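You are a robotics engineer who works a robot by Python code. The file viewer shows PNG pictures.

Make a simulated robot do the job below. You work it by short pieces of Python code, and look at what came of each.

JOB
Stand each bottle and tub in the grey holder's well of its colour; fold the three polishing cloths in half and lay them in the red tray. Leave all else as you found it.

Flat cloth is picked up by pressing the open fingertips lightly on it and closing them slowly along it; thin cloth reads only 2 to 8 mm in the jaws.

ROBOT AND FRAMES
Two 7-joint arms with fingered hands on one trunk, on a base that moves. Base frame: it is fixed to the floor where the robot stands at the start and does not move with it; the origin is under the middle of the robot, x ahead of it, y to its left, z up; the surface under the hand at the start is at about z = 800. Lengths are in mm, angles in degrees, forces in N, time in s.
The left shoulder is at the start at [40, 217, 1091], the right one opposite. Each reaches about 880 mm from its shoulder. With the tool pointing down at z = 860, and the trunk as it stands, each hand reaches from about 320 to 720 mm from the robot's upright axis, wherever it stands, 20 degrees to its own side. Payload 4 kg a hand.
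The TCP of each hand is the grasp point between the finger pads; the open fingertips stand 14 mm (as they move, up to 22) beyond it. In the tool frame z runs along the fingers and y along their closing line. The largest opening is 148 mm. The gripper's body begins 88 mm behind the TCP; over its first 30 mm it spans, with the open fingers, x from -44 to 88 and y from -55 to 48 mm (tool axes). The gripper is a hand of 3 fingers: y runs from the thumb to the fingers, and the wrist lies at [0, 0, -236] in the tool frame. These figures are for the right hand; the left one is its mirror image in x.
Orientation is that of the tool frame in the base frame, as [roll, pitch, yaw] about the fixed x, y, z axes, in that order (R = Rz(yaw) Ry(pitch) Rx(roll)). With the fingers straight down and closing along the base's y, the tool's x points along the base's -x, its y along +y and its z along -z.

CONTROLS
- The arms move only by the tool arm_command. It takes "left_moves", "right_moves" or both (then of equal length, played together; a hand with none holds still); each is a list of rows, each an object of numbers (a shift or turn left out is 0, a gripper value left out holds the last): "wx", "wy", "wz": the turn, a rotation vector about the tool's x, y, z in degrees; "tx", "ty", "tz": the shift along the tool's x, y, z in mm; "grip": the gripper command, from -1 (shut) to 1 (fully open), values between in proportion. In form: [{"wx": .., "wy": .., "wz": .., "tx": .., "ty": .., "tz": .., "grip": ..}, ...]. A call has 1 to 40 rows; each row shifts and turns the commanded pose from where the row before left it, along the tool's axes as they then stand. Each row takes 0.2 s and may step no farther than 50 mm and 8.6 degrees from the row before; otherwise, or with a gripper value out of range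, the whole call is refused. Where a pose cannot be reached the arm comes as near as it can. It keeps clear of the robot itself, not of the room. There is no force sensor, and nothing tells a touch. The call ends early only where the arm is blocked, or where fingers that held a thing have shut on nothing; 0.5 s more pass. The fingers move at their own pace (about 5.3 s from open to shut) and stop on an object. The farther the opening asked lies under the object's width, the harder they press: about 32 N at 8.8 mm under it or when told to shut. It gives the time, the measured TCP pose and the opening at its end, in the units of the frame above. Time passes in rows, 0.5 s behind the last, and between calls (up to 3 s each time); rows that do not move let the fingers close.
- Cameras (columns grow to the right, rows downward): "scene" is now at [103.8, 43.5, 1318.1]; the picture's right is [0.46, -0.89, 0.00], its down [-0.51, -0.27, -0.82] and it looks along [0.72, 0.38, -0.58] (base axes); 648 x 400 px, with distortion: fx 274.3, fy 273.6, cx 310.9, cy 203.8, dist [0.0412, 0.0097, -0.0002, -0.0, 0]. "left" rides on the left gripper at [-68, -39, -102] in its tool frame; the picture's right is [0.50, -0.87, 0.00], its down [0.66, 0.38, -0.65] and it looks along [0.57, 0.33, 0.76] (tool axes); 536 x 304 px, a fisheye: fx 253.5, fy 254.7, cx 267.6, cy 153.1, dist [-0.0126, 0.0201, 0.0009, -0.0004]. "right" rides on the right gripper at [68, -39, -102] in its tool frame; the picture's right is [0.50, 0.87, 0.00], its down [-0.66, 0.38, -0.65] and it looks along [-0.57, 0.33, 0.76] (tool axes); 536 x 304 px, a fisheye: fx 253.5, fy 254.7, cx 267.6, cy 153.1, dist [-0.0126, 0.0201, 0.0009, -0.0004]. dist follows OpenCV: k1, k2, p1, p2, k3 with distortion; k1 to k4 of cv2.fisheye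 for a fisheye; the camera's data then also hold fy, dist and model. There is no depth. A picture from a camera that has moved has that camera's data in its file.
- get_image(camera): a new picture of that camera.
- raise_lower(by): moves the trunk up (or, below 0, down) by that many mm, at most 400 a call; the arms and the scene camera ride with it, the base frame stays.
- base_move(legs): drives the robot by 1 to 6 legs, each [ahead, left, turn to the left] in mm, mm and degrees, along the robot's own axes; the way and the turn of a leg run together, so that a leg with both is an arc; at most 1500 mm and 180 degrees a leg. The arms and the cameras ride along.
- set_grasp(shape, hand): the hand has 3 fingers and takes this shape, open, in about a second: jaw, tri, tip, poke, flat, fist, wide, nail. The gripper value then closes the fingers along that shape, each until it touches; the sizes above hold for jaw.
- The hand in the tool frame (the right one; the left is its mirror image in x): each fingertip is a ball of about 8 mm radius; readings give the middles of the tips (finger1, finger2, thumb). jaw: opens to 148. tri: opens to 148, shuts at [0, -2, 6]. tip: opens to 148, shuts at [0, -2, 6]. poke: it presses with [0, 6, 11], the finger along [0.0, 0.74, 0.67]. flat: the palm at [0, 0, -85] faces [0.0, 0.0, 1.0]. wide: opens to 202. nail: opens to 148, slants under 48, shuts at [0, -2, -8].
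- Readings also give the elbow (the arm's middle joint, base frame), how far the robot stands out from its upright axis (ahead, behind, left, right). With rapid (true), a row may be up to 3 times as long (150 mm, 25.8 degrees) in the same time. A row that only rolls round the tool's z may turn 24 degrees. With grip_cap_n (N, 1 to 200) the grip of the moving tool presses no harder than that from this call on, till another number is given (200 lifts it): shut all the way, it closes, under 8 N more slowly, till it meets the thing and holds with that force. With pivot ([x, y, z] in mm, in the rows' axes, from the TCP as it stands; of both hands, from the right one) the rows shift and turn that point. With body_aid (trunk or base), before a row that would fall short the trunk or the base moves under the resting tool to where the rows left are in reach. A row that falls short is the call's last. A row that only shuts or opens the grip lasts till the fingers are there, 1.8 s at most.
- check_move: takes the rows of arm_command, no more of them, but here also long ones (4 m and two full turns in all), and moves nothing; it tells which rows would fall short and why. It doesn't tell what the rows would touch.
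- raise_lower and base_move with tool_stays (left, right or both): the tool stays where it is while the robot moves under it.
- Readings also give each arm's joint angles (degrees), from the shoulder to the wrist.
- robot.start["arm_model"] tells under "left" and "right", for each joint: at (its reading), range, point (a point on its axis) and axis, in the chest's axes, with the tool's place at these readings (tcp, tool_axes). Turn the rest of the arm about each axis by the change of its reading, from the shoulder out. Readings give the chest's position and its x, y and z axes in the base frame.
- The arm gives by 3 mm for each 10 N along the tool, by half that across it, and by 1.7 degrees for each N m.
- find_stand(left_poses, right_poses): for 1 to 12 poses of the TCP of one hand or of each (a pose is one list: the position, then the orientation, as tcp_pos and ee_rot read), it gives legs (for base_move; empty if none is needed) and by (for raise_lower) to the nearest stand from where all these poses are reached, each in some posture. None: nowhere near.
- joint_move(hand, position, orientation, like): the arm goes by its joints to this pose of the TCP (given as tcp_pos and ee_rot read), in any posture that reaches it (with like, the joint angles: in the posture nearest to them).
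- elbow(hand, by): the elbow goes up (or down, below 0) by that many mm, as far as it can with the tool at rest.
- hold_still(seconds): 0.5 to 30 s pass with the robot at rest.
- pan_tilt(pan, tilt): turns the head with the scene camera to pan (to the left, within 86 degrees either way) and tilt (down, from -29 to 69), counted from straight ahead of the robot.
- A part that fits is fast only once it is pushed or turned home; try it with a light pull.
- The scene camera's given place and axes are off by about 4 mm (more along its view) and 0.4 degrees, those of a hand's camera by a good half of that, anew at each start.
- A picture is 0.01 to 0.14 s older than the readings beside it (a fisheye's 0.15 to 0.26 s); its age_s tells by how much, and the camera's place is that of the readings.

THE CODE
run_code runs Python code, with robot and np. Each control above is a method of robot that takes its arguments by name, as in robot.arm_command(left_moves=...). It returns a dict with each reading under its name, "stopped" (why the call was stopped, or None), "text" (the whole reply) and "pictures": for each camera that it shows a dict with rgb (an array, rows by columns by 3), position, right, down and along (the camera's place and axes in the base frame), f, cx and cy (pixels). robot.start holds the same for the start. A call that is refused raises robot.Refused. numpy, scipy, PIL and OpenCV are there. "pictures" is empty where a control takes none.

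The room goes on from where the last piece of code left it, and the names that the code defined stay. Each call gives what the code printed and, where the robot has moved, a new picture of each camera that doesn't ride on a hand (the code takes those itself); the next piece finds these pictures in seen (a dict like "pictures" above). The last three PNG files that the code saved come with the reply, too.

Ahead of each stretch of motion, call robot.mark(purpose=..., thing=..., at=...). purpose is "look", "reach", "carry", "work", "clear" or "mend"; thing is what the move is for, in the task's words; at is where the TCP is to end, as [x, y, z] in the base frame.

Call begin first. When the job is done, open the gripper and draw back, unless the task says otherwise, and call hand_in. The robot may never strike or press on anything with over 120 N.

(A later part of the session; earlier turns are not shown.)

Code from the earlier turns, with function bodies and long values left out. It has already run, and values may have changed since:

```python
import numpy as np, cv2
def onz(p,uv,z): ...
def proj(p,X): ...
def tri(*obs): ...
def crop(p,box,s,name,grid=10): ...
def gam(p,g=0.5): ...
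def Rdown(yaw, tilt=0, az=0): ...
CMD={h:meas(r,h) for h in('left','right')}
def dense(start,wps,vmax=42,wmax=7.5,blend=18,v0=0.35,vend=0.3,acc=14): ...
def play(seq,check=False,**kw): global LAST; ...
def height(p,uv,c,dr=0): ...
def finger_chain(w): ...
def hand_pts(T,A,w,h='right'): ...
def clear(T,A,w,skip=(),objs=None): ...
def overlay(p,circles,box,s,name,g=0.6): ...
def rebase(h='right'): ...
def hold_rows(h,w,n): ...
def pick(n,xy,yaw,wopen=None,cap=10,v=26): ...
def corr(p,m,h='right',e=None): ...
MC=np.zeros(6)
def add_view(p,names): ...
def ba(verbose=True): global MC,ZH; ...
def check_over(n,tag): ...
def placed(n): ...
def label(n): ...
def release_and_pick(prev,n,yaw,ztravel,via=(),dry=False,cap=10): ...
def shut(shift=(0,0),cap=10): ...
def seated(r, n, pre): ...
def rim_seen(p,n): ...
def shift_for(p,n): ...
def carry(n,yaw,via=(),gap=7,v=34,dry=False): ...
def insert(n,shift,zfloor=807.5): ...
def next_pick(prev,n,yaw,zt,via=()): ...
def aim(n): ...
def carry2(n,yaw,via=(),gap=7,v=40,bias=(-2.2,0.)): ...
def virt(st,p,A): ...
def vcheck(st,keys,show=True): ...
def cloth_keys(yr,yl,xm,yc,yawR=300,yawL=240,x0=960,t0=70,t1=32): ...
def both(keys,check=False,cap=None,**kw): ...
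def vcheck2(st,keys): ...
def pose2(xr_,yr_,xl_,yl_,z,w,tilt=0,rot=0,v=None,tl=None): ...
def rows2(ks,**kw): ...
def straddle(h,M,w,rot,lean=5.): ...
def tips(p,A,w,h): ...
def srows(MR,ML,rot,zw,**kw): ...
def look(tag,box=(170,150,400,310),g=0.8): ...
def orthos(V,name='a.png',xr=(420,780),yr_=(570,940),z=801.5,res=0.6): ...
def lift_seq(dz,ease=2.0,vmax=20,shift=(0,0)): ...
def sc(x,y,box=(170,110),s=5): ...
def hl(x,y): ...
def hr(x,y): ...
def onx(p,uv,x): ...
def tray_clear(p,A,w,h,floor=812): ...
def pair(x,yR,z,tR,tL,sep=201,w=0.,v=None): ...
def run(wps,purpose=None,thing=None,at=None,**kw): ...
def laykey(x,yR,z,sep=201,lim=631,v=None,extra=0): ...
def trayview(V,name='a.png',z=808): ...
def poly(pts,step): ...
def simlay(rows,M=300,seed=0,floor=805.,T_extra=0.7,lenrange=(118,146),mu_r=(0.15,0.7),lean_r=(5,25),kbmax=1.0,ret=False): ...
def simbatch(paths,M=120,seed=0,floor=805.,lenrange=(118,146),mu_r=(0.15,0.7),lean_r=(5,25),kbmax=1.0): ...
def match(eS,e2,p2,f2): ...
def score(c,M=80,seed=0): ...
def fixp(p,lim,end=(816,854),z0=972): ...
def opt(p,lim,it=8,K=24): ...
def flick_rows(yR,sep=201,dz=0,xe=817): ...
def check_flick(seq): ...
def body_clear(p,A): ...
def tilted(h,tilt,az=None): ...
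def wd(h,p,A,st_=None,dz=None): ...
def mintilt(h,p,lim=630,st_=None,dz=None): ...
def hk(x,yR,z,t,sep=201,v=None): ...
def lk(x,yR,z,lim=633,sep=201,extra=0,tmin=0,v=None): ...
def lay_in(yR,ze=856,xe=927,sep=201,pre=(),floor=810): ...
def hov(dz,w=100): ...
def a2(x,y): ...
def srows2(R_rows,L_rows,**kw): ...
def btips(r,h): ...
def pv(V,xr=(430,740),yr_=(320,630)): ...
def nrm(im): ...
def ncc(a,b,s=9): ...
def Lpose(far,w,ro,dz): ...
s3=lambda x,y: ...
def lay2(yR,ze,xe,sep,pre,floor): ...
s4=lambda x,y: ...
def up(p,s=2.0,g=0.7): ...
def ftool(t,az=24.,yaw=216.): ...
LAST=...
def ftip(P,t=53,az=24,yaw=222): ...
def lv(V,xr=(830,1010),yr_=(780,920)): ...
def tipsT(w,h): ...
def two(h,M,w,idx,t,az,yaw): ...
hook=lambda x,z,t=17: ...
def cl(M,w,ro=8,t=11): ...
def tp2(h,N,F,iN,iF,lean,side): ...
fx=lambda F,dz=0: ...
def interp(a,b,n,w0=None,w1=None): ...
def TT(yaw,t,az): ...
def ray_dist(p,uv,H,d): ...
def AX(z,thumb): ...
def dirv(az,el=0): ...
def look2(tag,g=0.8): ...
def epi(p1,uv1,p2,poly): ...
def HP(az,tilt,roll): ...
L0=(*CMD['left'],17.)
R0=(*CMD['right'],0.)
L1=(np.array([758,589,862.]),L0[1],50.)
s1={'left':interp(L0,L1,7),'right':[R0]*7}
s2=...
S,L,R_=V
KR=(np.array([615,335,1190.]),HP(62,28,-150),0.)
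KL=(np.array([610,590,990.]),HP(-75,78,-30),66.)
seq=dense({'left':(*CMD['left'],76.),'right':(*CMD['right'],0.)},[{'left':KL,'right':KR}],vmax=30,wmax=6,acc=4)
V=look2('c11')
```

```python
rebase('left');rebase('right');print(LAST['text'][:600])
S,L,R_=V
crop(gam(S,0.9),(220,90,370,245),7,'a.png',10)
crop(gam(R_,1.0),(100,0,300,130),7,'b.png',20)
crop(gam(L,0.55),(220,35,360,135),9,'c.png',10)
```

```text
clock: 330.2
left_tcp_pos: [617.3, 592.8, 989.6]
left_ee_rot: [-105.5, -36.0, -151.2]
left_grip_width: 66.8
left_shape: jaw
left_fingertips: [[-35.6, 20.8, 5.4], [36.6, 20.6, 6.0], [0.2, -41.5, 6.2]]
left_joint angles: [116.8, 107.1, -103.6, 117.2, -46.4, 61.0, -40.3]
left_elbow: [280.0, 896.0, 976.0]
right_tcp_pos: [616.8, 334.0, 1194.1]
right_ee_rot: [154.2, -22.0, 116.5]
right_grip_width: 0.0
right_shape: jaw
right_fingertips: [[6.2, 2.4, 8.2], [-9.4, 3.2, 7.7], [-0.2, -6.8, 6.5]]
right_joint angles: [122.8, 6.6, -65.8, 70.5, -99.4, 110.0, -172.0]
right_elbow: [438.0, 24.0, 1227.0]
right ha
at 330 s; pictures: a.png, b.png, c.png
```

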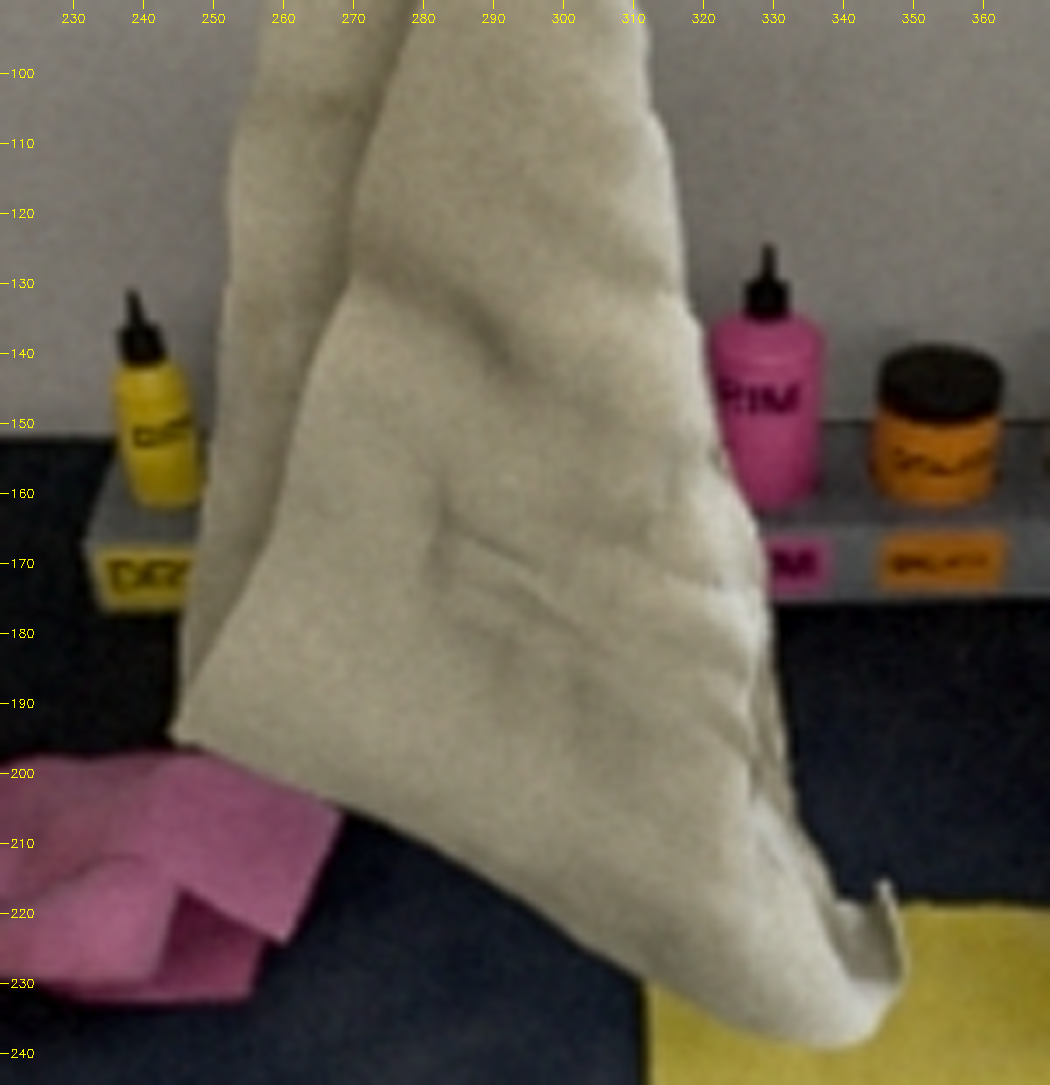

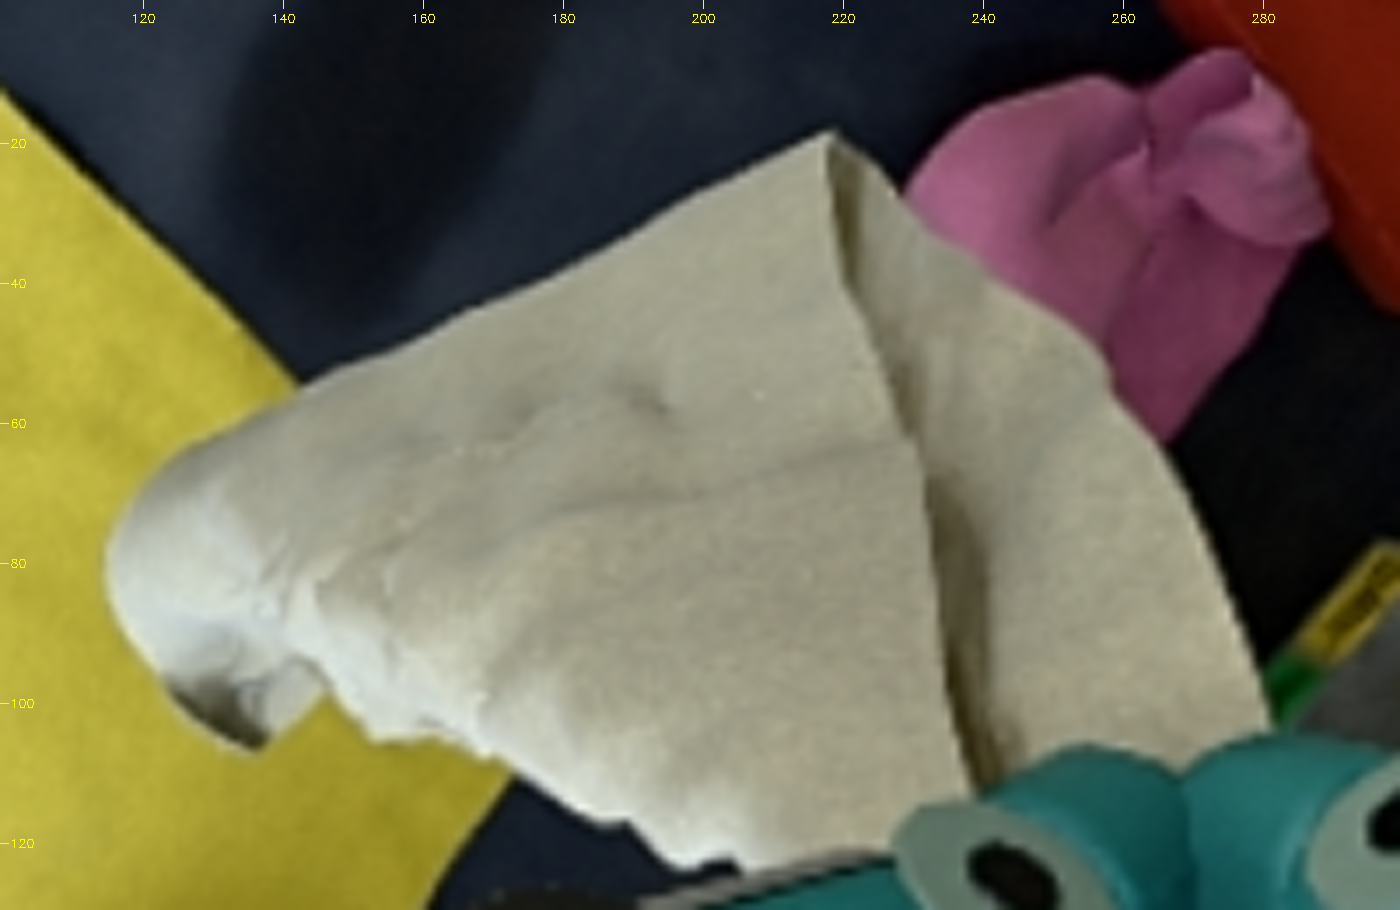

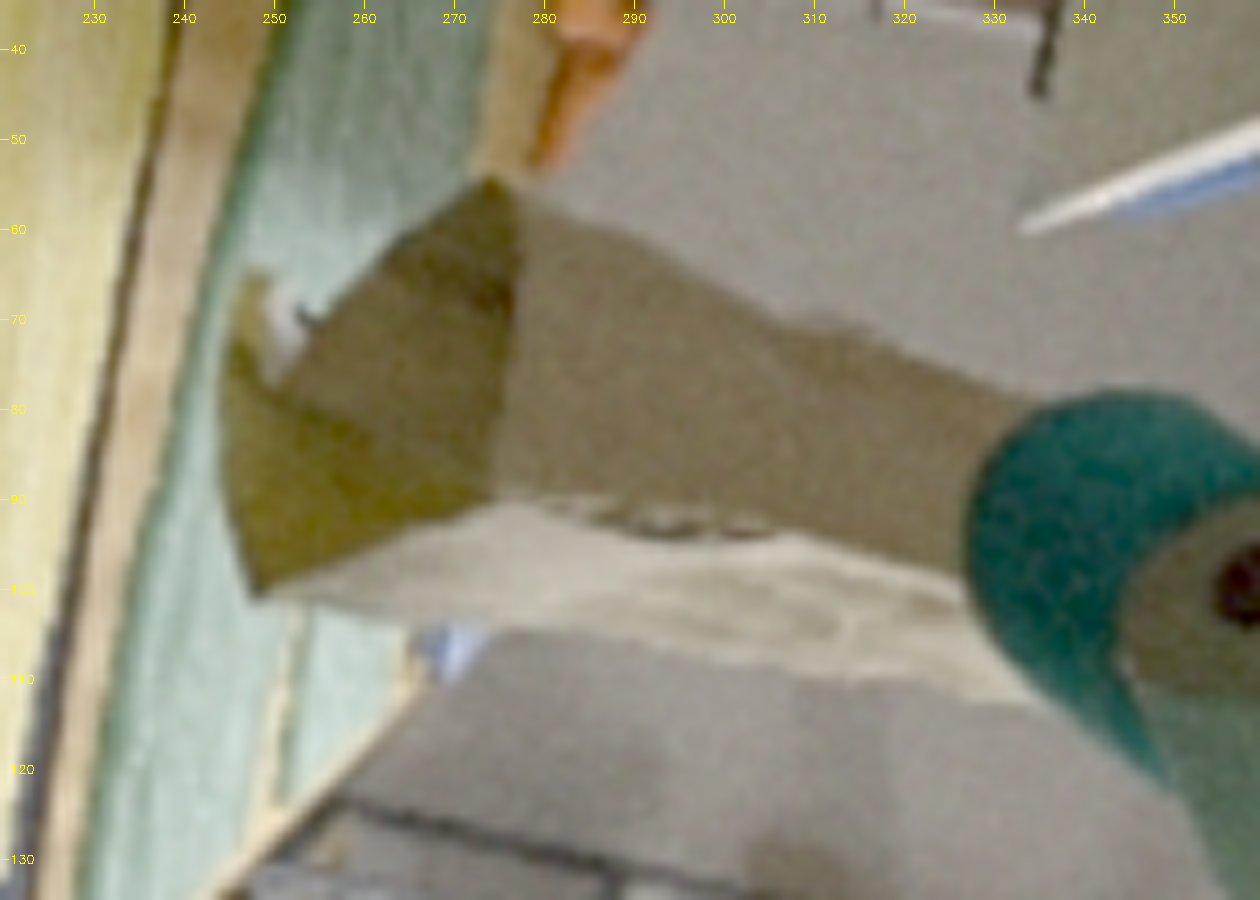

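```python
Rc=corr(R_,MC)
a=lambda *x: np.array(x,float)
print('tip',tri((S,a(244.3,194.8)),(R_,a(218.3,18.0)),(L,a(274.3,89.8))))
print('tip S,L',tri((S,a(244.3,194.8)),(L,a(274.3,89.8))))
BA_L=[(274.3,89.8),(262,94),(248.5,100.5)];BC_L=[(274.3,89.8),(290,92),(308,94),(326,99)]
BA_R=[(218.3,18),(200,27),(180,38),(160,47),(143,54),(127,64)];BC_R=[(218.3,18),(218,28),(221,42),(226,55),(230,63),(233,85),(238,112)]
for uv in ((252,198),(260,201),(270,205),(285,213),(300,223),(315,232)): print('BA',epi(S,uv,L,BA_L),epi(S,uv,R_,BA_R))
for uv in ((248,187),(253,177),(259,165),(264,145),(270,128)): print('BC',epi(S,uv,L,BC_L),epi(S,uv,R_,BC_R))
DC_R=[(219,18),(226,25),(232,33),(243,41),(255,49),(259,57),(266,64),(273,82),(281,103)]
for uv in ((245.5,186),(247,175),(249,155),(252,130)): print('far flap outline',epi(S,uv,R_,DC_R))
for uv in ((275,80),(276.5,68),(277,57)): print('DA',epi(L,uv,R_,DC_R))
print(L['position'],R_['position'],S['position'])
```

```text
tip (array([621.8, 419.4, 966.4]), [[-1.3, -0.7], [-1.2, 1.1], [-0.5, 0.2]])
tip S,L (array([621.5, 417.3, 966.2]), [[0.1, -0.4], [-0.5, 0.3]])
BA (array([618.1, 405.5, 961.2]), np.float64(0.0)) (array([616.5, 405.2, 962.4]), np.float64(0.1))
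BA (array([614.9, 393.1, 957.2]), np.float64(0.1)) (array([612.2, 392.5, 959.4]), np.float64(0.1))
BA (array([611. , 377.4, 951.6]), np.float64(0.0)) (array([607.6, 376.9, 954.5]), np.float64(0.1))
BA (array([603. , 353.9, 940.7]), np.float64(0.1)) (array([598.9, 353.5, 944.4]), np.float64(0.1))
BA (array([592.5, 330.2, 927.5]), np.float64(0.1)) (array([587.9, 330.1, 932. ]), np.float64(0.1))
BA (array([582.9, 306.3, 915.7]), np.float64(0.2)) (array([579.4, 306.5, 919.3]), np.float64(0.1))
BC (array([622.1, 409.6, 980.1]), np.float64(0.0)) (array([626.8, 410.8, 976.6]), np.float64(0.0))
BC (array([622.9, 399.5, 998.2]), np.float64(0.1)) (array([629.4, 400.9, 993.8]), np.float64(0.1))
BC (array([ 622.3,  387.8, 1019.7]), np.float64(0.1)) (array([ 635.3,  390.2, 1011.6]), np.float64(0.1))
BC (array([ 629.3,  378. , 1048.3]), np.float64(13.8)) (array([ 631.9,  378.4, 1046.9]), np.float64(0.1))
BC (array([ 636.1,  367.8, 1070.6]), np.float64(29.6)) (array([ 635.2,  367.7, 1071.1]), np.float64(0.1))
far flap outline (array([817. , 462.2, 839.4]), np.float64(0.1))
far flap outline (array([783.3, 445.9, 894. ]), np.float64(0.0))
far flap outline (array([730.2, 422.9, 974.6]), np.float64(0.1))
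far flap outline (array([ 685.2,  402.1, 1045.1]), np.float64(0.1))
DA (array([634. , 422.8, 966. ]), np.float64(0.1))
DA (array([648. , 422.2, 964.9]), np.float64(0.1))
DA (array([660.6, 423.8, 963.2]), np.float64(0.1))
[ 657.1  714.8 1001.4] [ 529.6  330.4 1289.1] [ 274.2  325.7 1237. ]
at 330 s; pictures: none, as the robot has not moved
```

```python
P=np.array([618,396,975.+130]);zz=dirv(-92,35);AG=HP(-92,125,-90)
robot.mark(purpose='mend',thing='beige polishing cloth',at=(P-70*zz).round().tolist())
LAST=robot.raise_lower(by=130);print(LAST['stopped'],LAST['chest position'],LAST['right_tcp_pos'],LAST['left_tcp_pos']);rebase('left');rebase('right');DZ=LAST['chest position'][2]-1090
pre=P-75*zz+[-10,0,0]
seq=dense({'left':(*CMD['left'],66.)},[{'left':(pre,AG,38.)}],vmax=30,wmax=7,acc=6)
c=play(seq,check=True);print(tips(pre,AG,38,'left'))
```

```text
None [168.7, 334.1, 1146.7] [617.6, 334.8, 1322.4] [617.9, 593.0, 1117.9]
16 rows; every row is in reach
left fingertips at the last pose, as now bent (base frame): [[588.0, 432.0, 1037.0], [589.0, 474.0, 1096.0], [652.0, 451.0, 1067.0]]
[[ 596.   439.6 1046.3]
 [ 596.9  466.4 1084.6]
 [ 637.   451.5 1065.4]]
at 333 s; pictures: scene
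```

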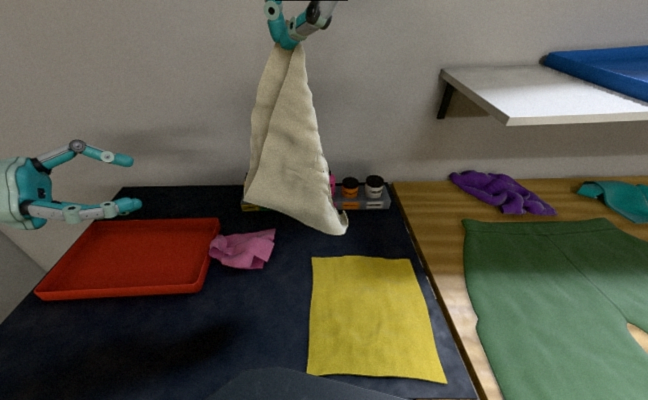

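```python
r=play(seq)
V=look2('c12');S,L,R_=V
crop(gam(S,0.9),(150,120,370,290),6,'a.png',10)
crop(gam(L,0.6),(150,0,400,200),6,'b.png',10)
```

```text
t 336.4 16 rows left at [ 610.3  457.  1062.9] off [ 0.2 -0.4  0.9] ang [ 0.2 -0.4  0. ] w 38.1 q [79, 70, -121, 108, 16, 93, -92] elb [479.0, 821.0, 1105.0] chest [169.5, 333.3, 1146.9]
at 336 s; pictures: scene, a.png, b.png
```

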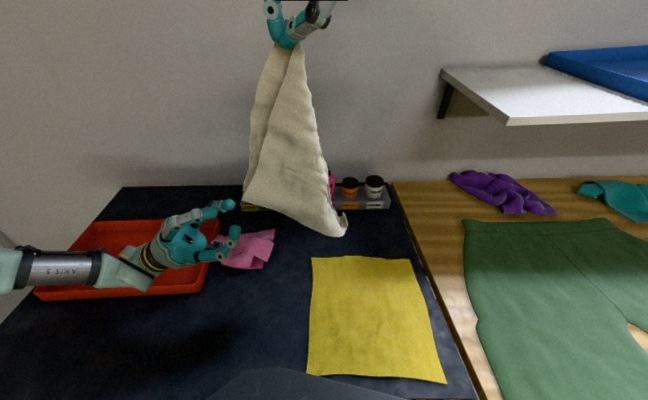

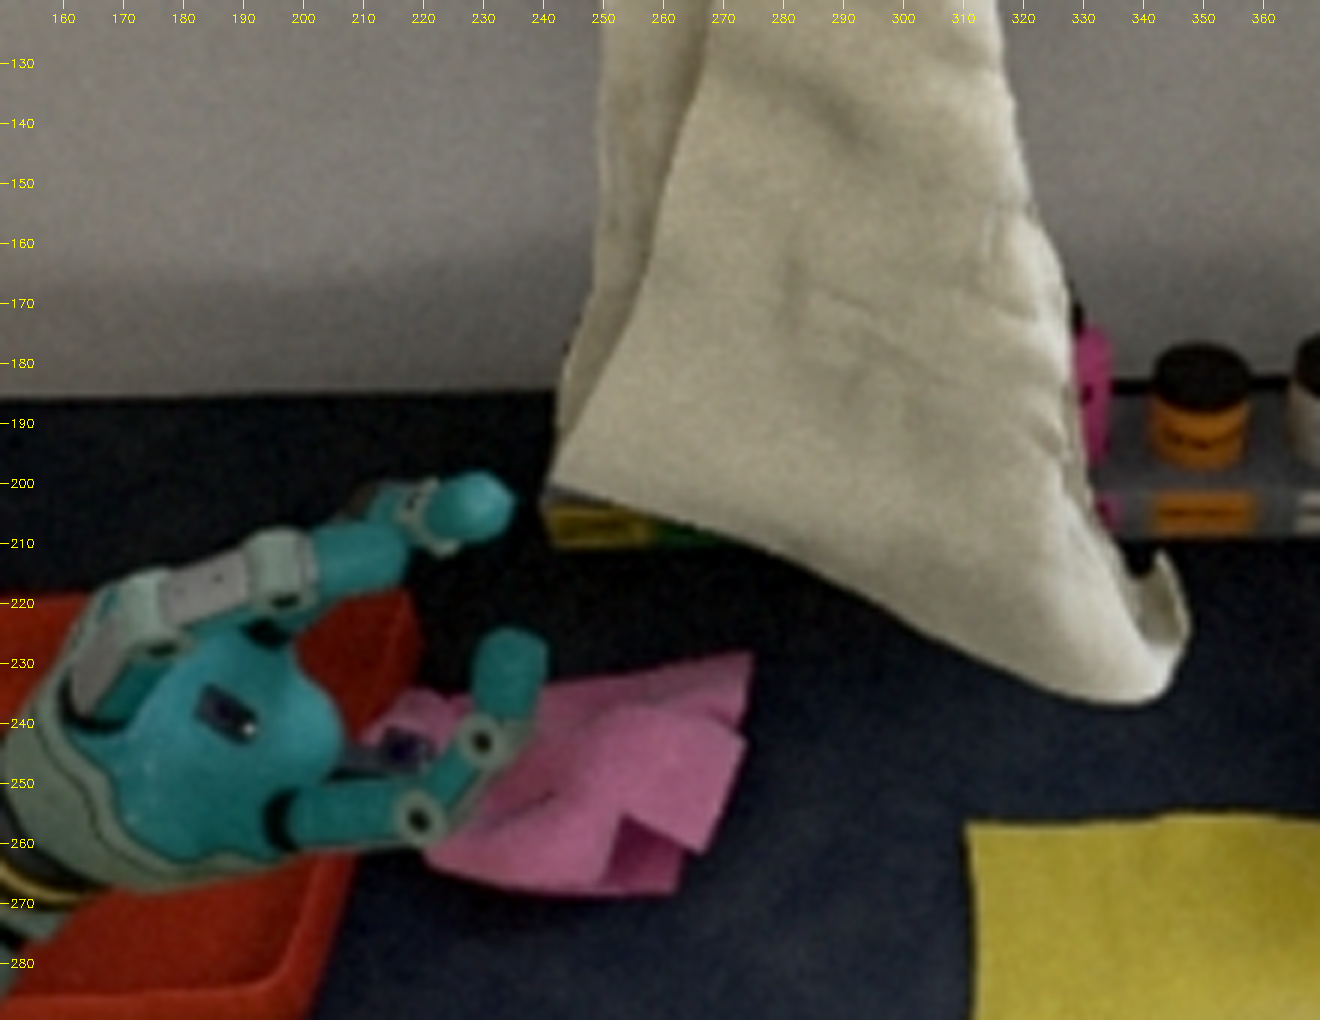

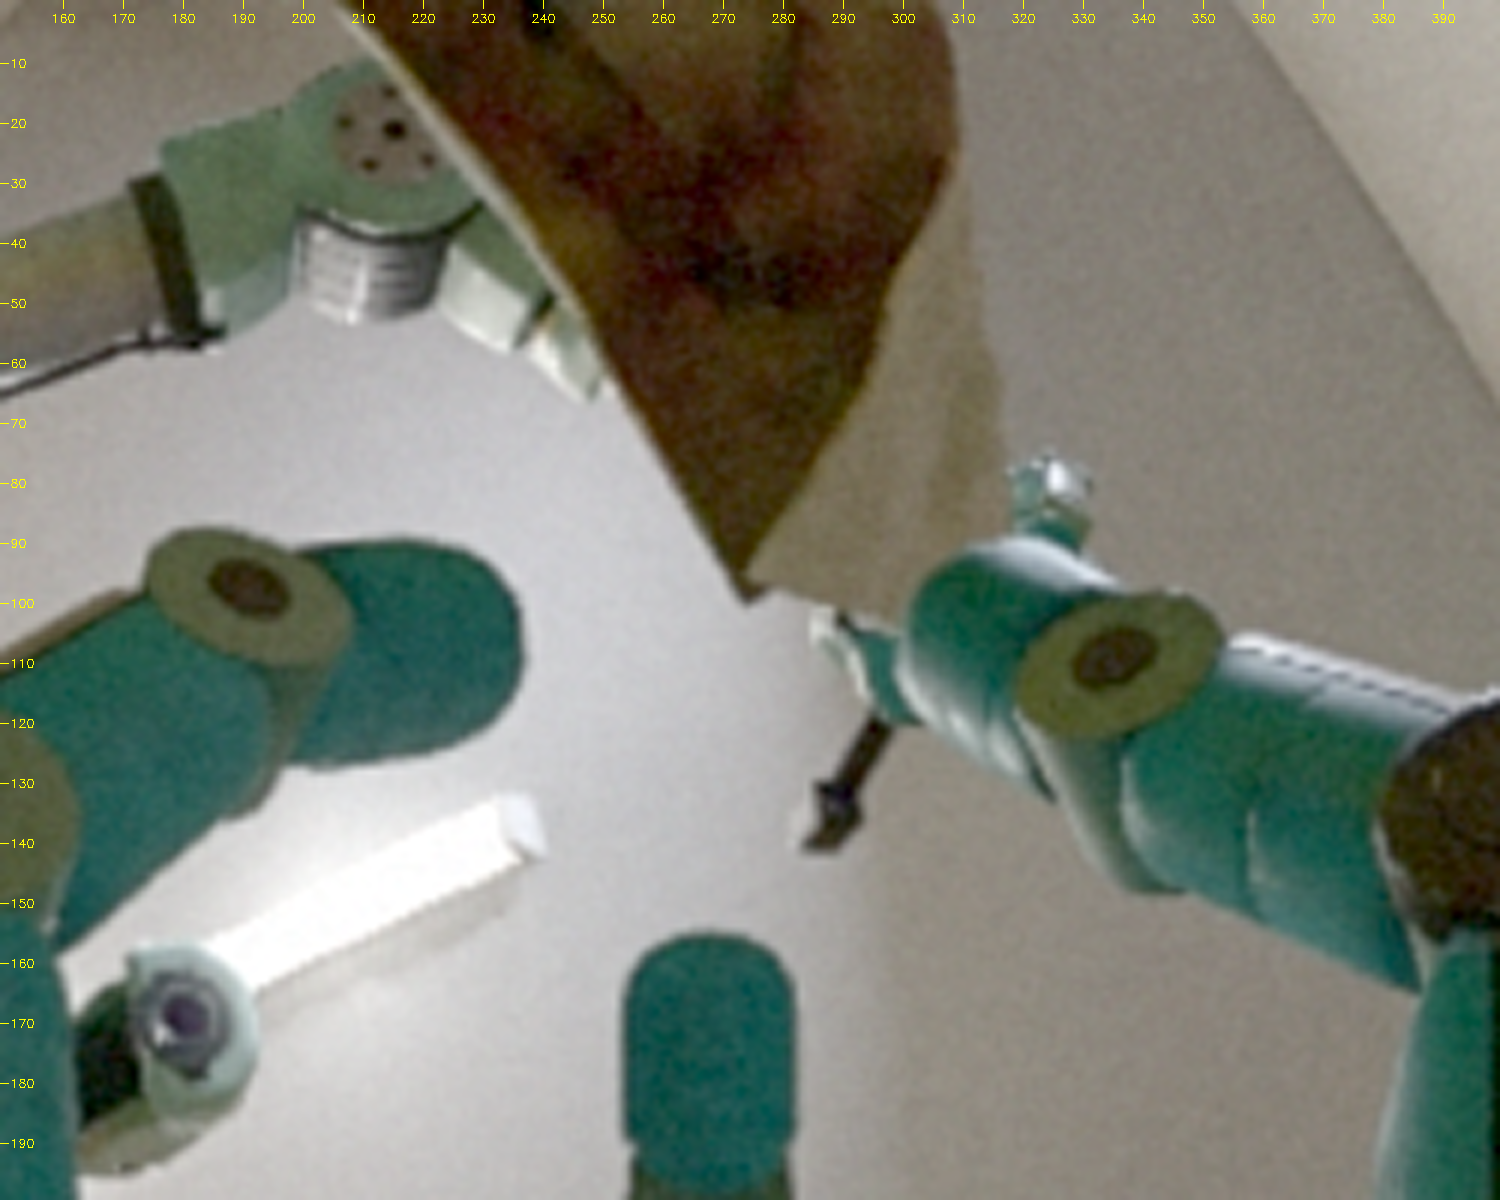

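```python
print('tip',tri((S,a(241.2,199.7)),(L,a(274,99.8))))
BA_L=[(274,99.8),(262,77),(248,53),(236,35),(218,13),(207,0)]
for uv in ((248,201),(256,203.5),(266,207),(280,212)): print('BA',epi(S,uv,L,BA_L))
crop(gam(R_,1.0),(100,0,300,130),7,'b.png',20)
crop(gam(L,0.6),(0,0,536,304),3,'c.png',20)
for uv in ((273,96),(283,79),(292,63),(298,46),(307,27),(309,15)):
    print(uv,[onz(L,a(*uv),z).round(0).tolist() for z in (1085,1092,1099)])
for X in ((620,422,1091),(635,424,1091),(650,424,1091),(660,420,1091),(660,400,1085),(650,400,1085)): print(X,proj(R_,X).round(0),proj(L,X).round(0))
```

```text
tip (array([ 610.4,  420.2, 1095.1]), [[-0.1, -0.1], [-0.2, -0.3]])
BA (array([ 609.1,  409.7, 1093.1]), np.float64(0.2))
BA (array([ 608. ,  397.8, 1088.4]), np.float64(0.1))
BA (array([ 606.3,  382.7, 1082.1]), np.float64(0.1))
BA (array([ 602.1,  361. , 1074.5]), np.float64(0.2))
(273, 96) [[613.0, 423.0, 1085.0], [611.0, 419.0, 1092.0], [609.0, 415.0, 1099.0]]
(283, 79) [[623.0, 415.0, 1085.0], [622.0, 410.0, 1092.0], [620.0, 406.0, 1099.0]]
(292, 63) [[632.0, 407.0, 1085.0], [631.0, 402.0, 1092.0], [630.0, 397.0, 1099.0]]
(298, 46) [[640.0, 396.0, 1085.0], [640.0, 391.0, 1092.0], [639.0, 385.0, 1099.0]]
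(307, 27) [[651.0, 384.0, 1085.0], [651.0, 378.0, 1092.0], [651.0, 373.0, 1099.0]]
(309, 15) [[657.0, 375.0, 1085.0], [657.0, 369.0, 1092.0], [657.0, 362.0, 1099.0]]
(620, 422, 1091) [216.  17.] [285.  94.]
(635, 424, 1091) [224.  23.] [307.  87.]
(650, 424, 1091) [231.  31.] [329.  77.]
(660, 420, 1091) [234.  38.] [341.  66.]
(660, 400, 1085) [222.  48.] [327.  38.]
(650, 400, 1085) [218.  43.] [313.  44.]
at 336 s; pictures: b.png, c.png
```

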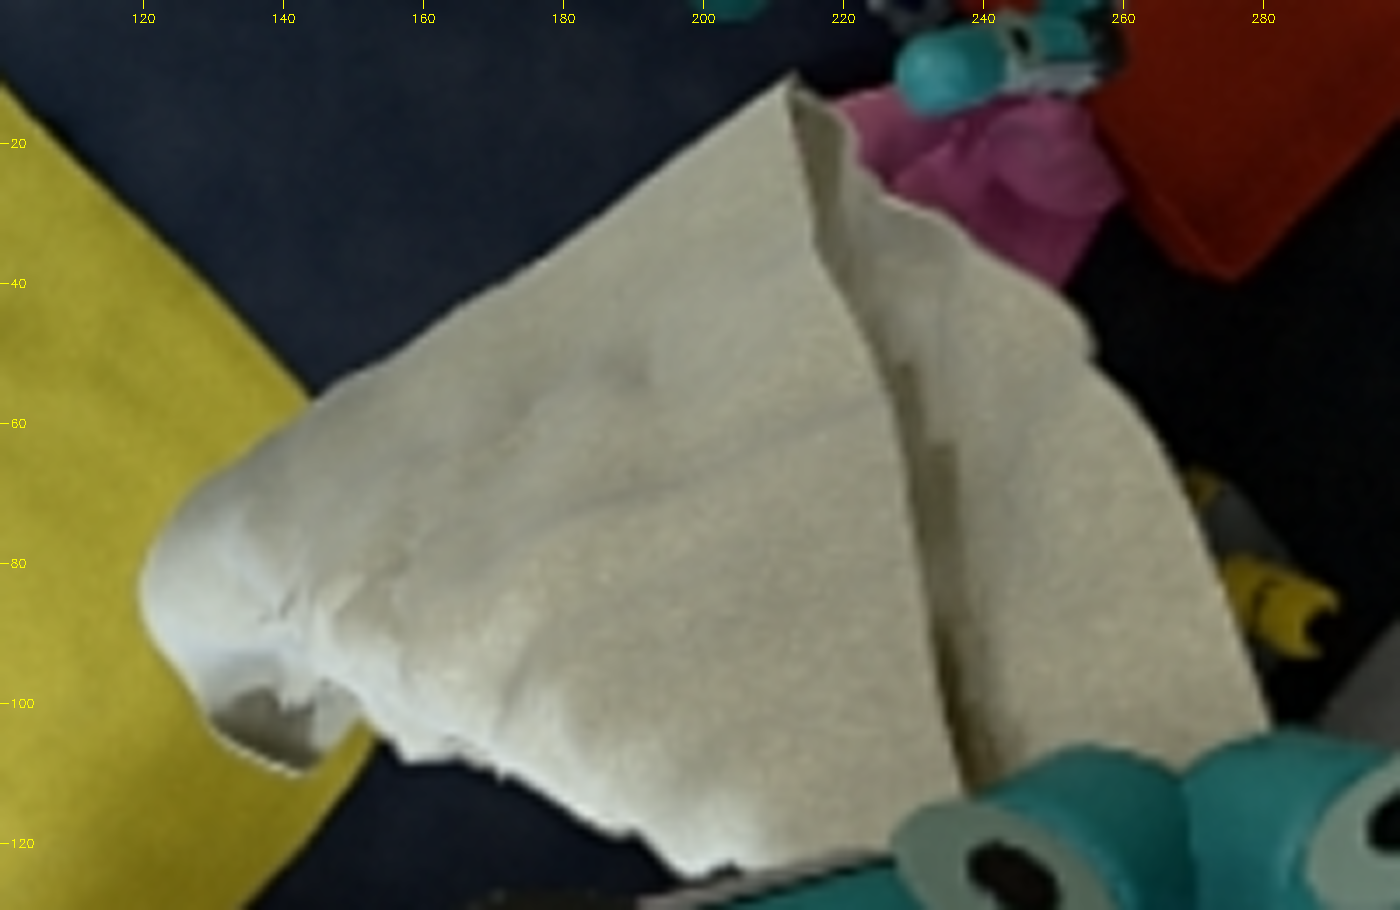

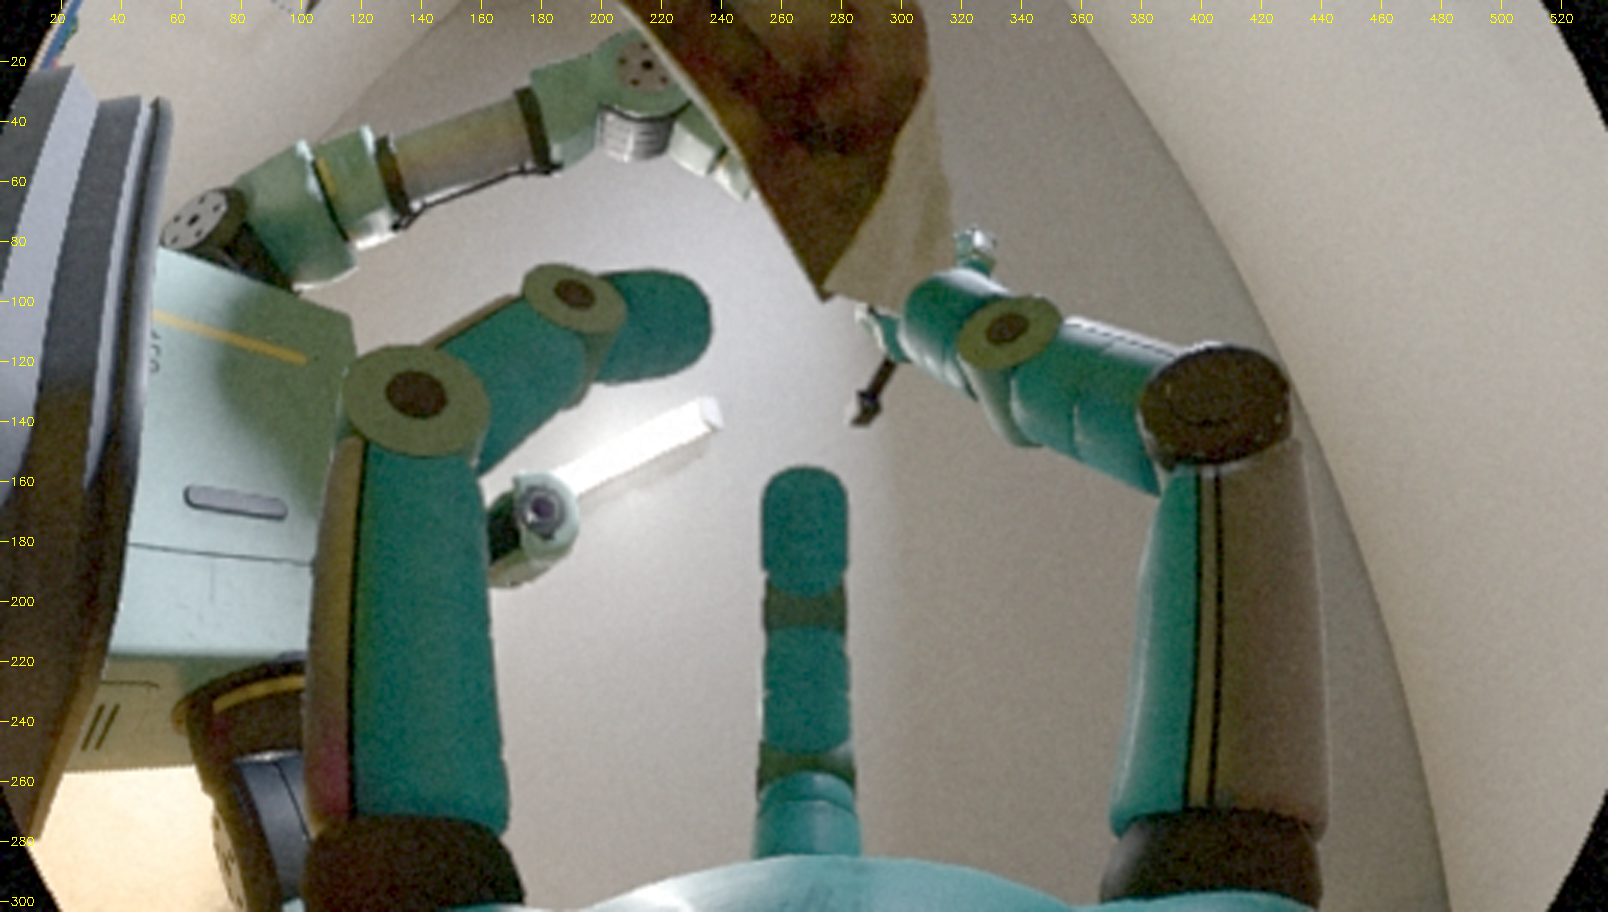

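```python
zz=dirv(-92,40);AG=HP(-92,130,-90)
W1=(np.array([598,404,1070.])-6*zz,AG,30.);W2=(np.array([598,390,1101.])-6*zz,AG,30.)
seq=dense({'left':(*CMD['left'],38.)},[{'left':W1,'v':16},{'left':W2,'v':9}],vmax=16,wmax=5,blend=8,acc=4)
robot.mark(purpose='mend',thing='beige polishing cloth',at=W2[0].round().tolist())
r=play(seq);print(btips(r,'left'))
V=look2('c13');S,L,R_=V
crop(gam(S,0.9),(180,120,370,270),7,'a.png',10)
crop(gam(L,0.55),(150,0,400,200),6,'b.png',10)
crop(gam(R_,1.0),(100,0,300,130),7,'c.png',20)
```

```text
t 338.8 10 rows left at [ 598.1  394.1 1097.5] off [-0.1 -0.5  0.4] ang [-0.2 -0.1 -0.1] w 29.0 q [80, 63, -119, 116, 28, 86, -100] elb [513.0, 791.0, 1101.0] chest [169.5, 333.0, 1146.3]
[[586.3, 377.0, 1087.0], [588.3, 402.5, 1116.9], [620.3, 388.6, 1101.2]]
at 339 s; pictures: scene, a.png, b.png, c.png
```

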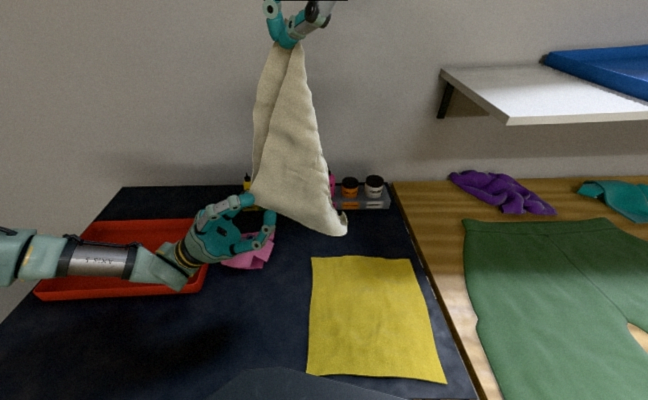

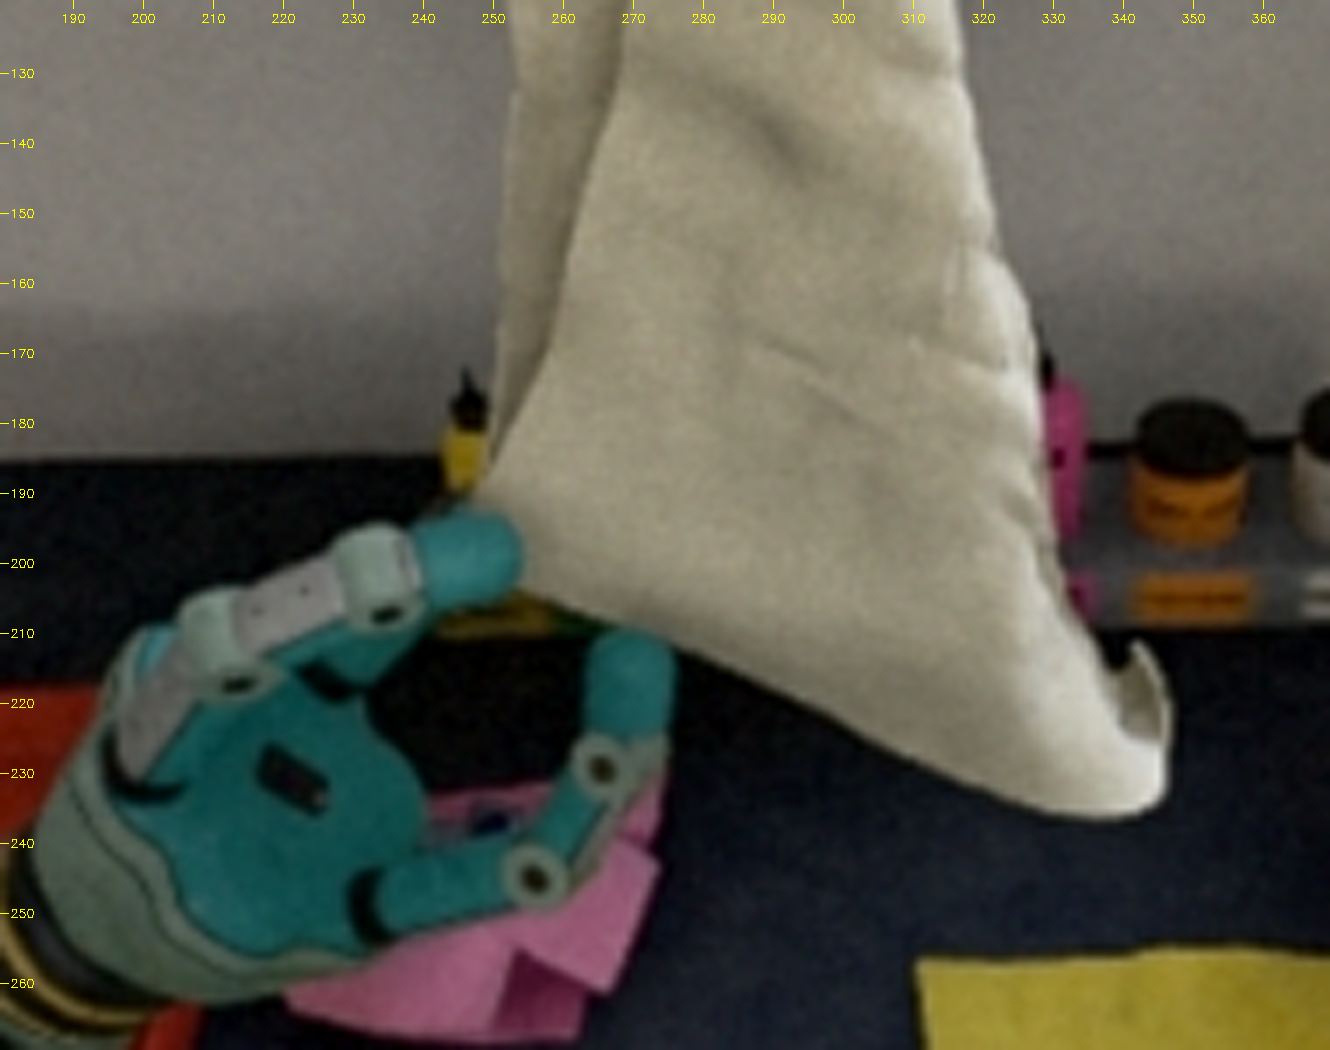

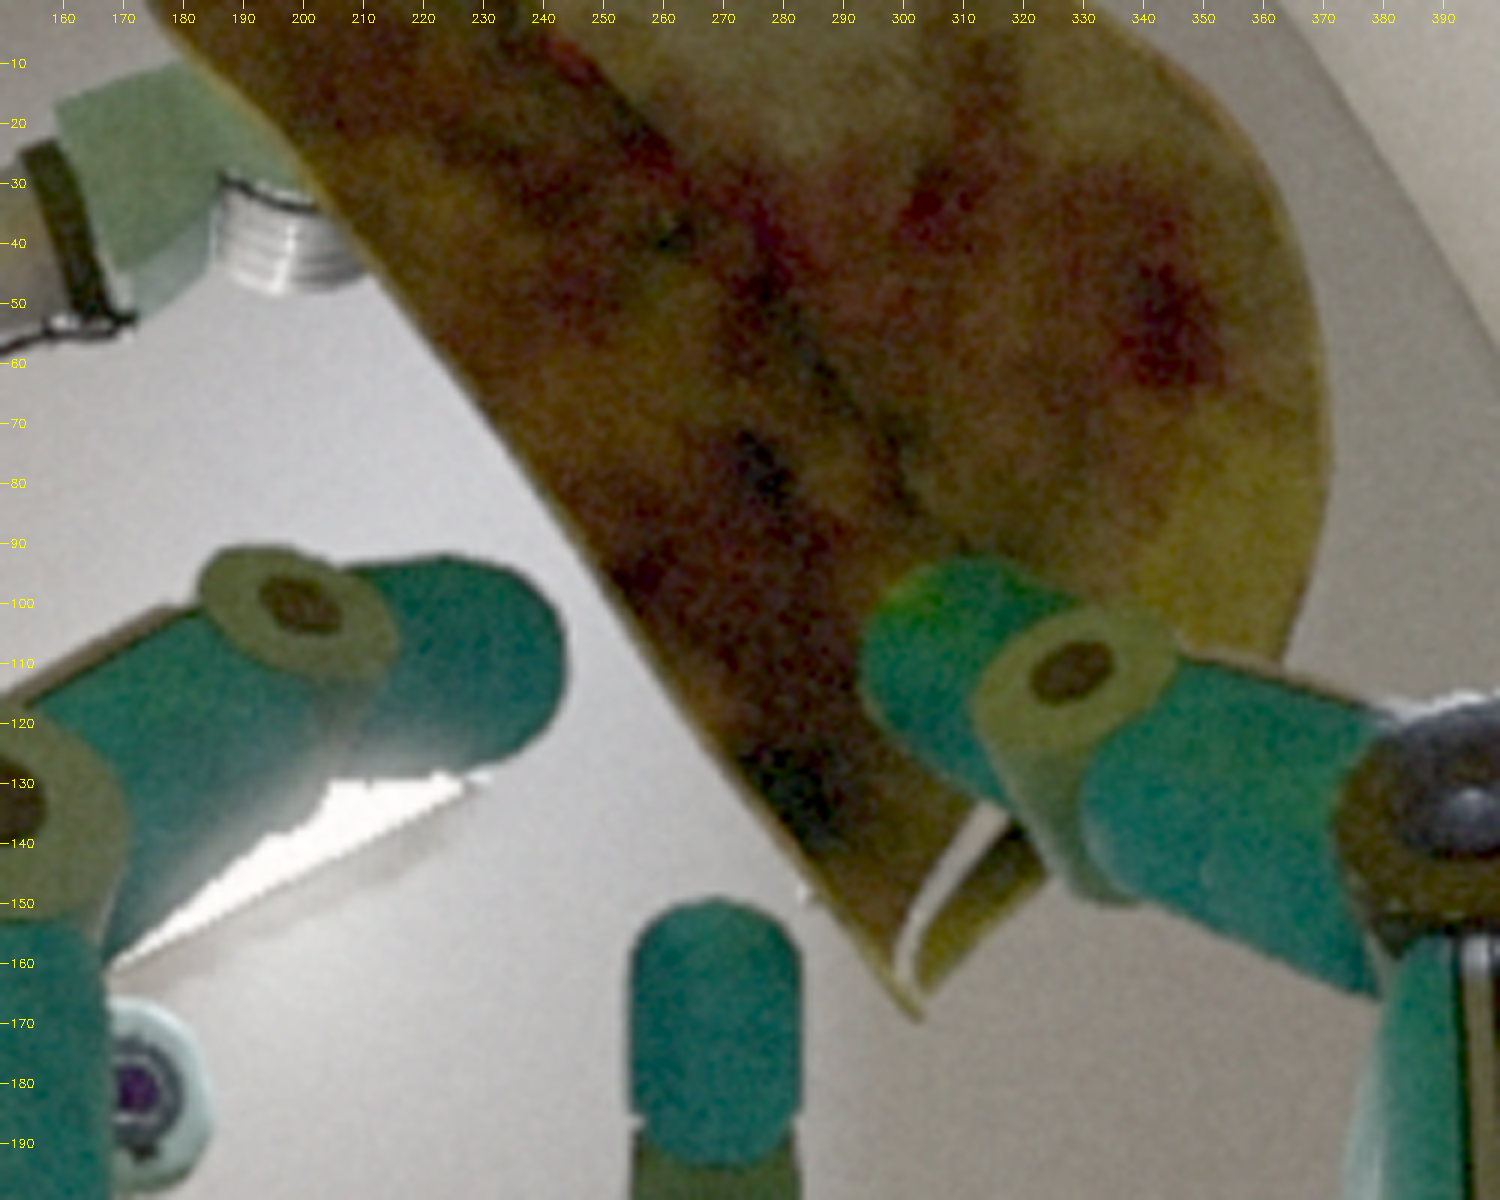

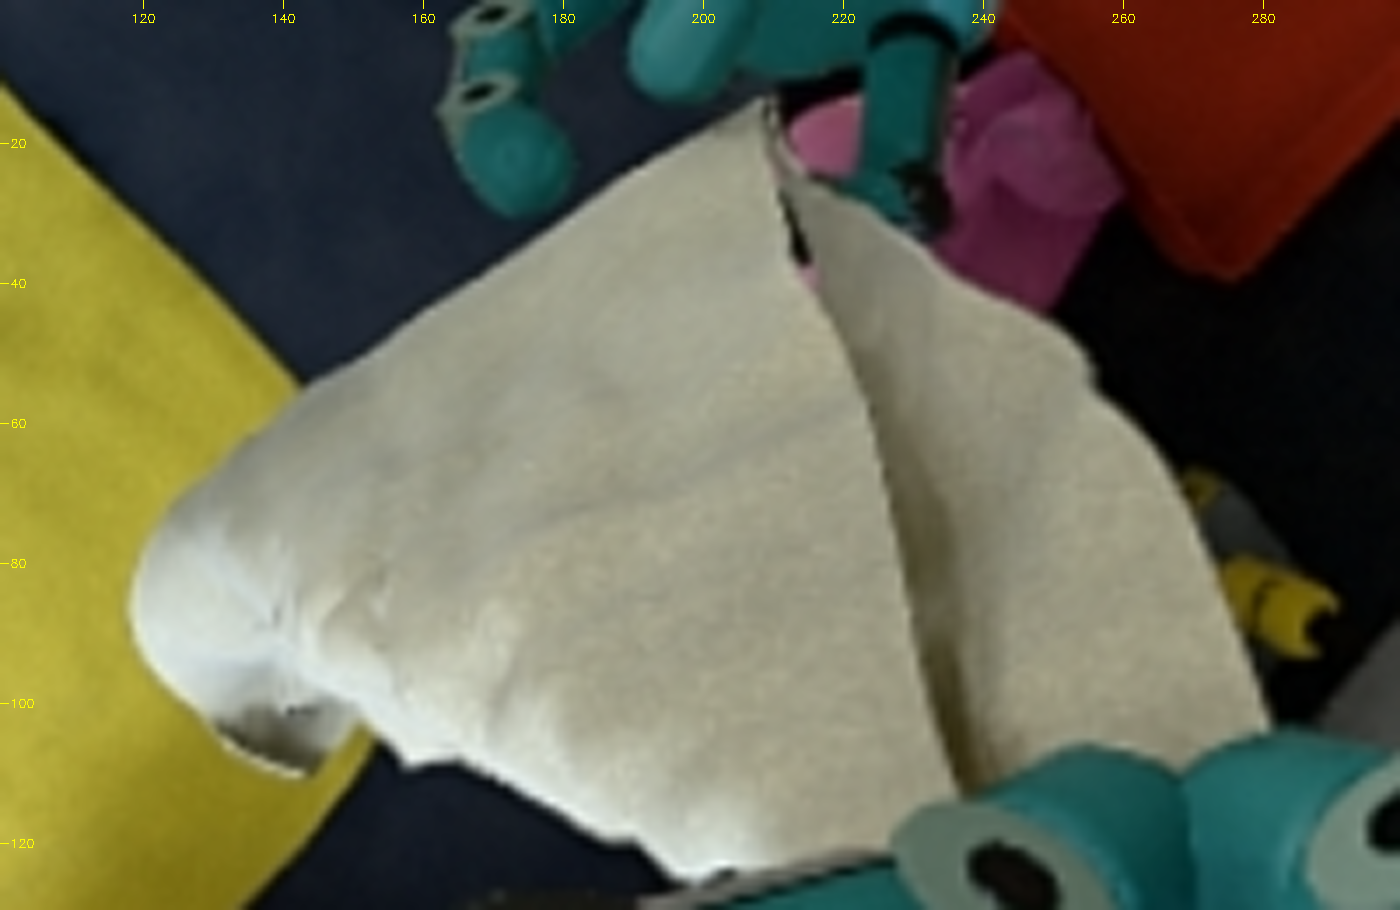

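```python
W3=(np.array([607,388,1101.])-6*zz,AG,10.)
seq={'left':interp(W2,W3,4)+[(W3[0],AG,0.)]}
r=play(seq,grip_cap_n=25);print(r['left_fingertips'])
V=look2('c14');S,L,R_=V
crop(gam(S,0.9),(180,120,370,270),7,'a.png',10)
crop(gam(L,0.5),(150,0,400,200),6,'b.png',10)
crop(gam(R_,1.0),(100,0,300,130),7,'c.png',20)
```

```text
t 341.2 5 rows left at [ 606.7  392.2 1098. ] off [-0.5 -0.4  0.9] ang [-0.2 -0.1 -0.1] w 0.0 q [80, 62, -118, 114, 28, 87, -99] elb [516.0, 787.0, 1101.0] chest [169.5, 333.0, 1146.3]
[[-4.5, 2.9, 6.9], [6.4, 5.6, 6.9], [0.6, -7.7, 7.6]]
at 341 s; pictures: scene, a.png, b.png, c.png
```

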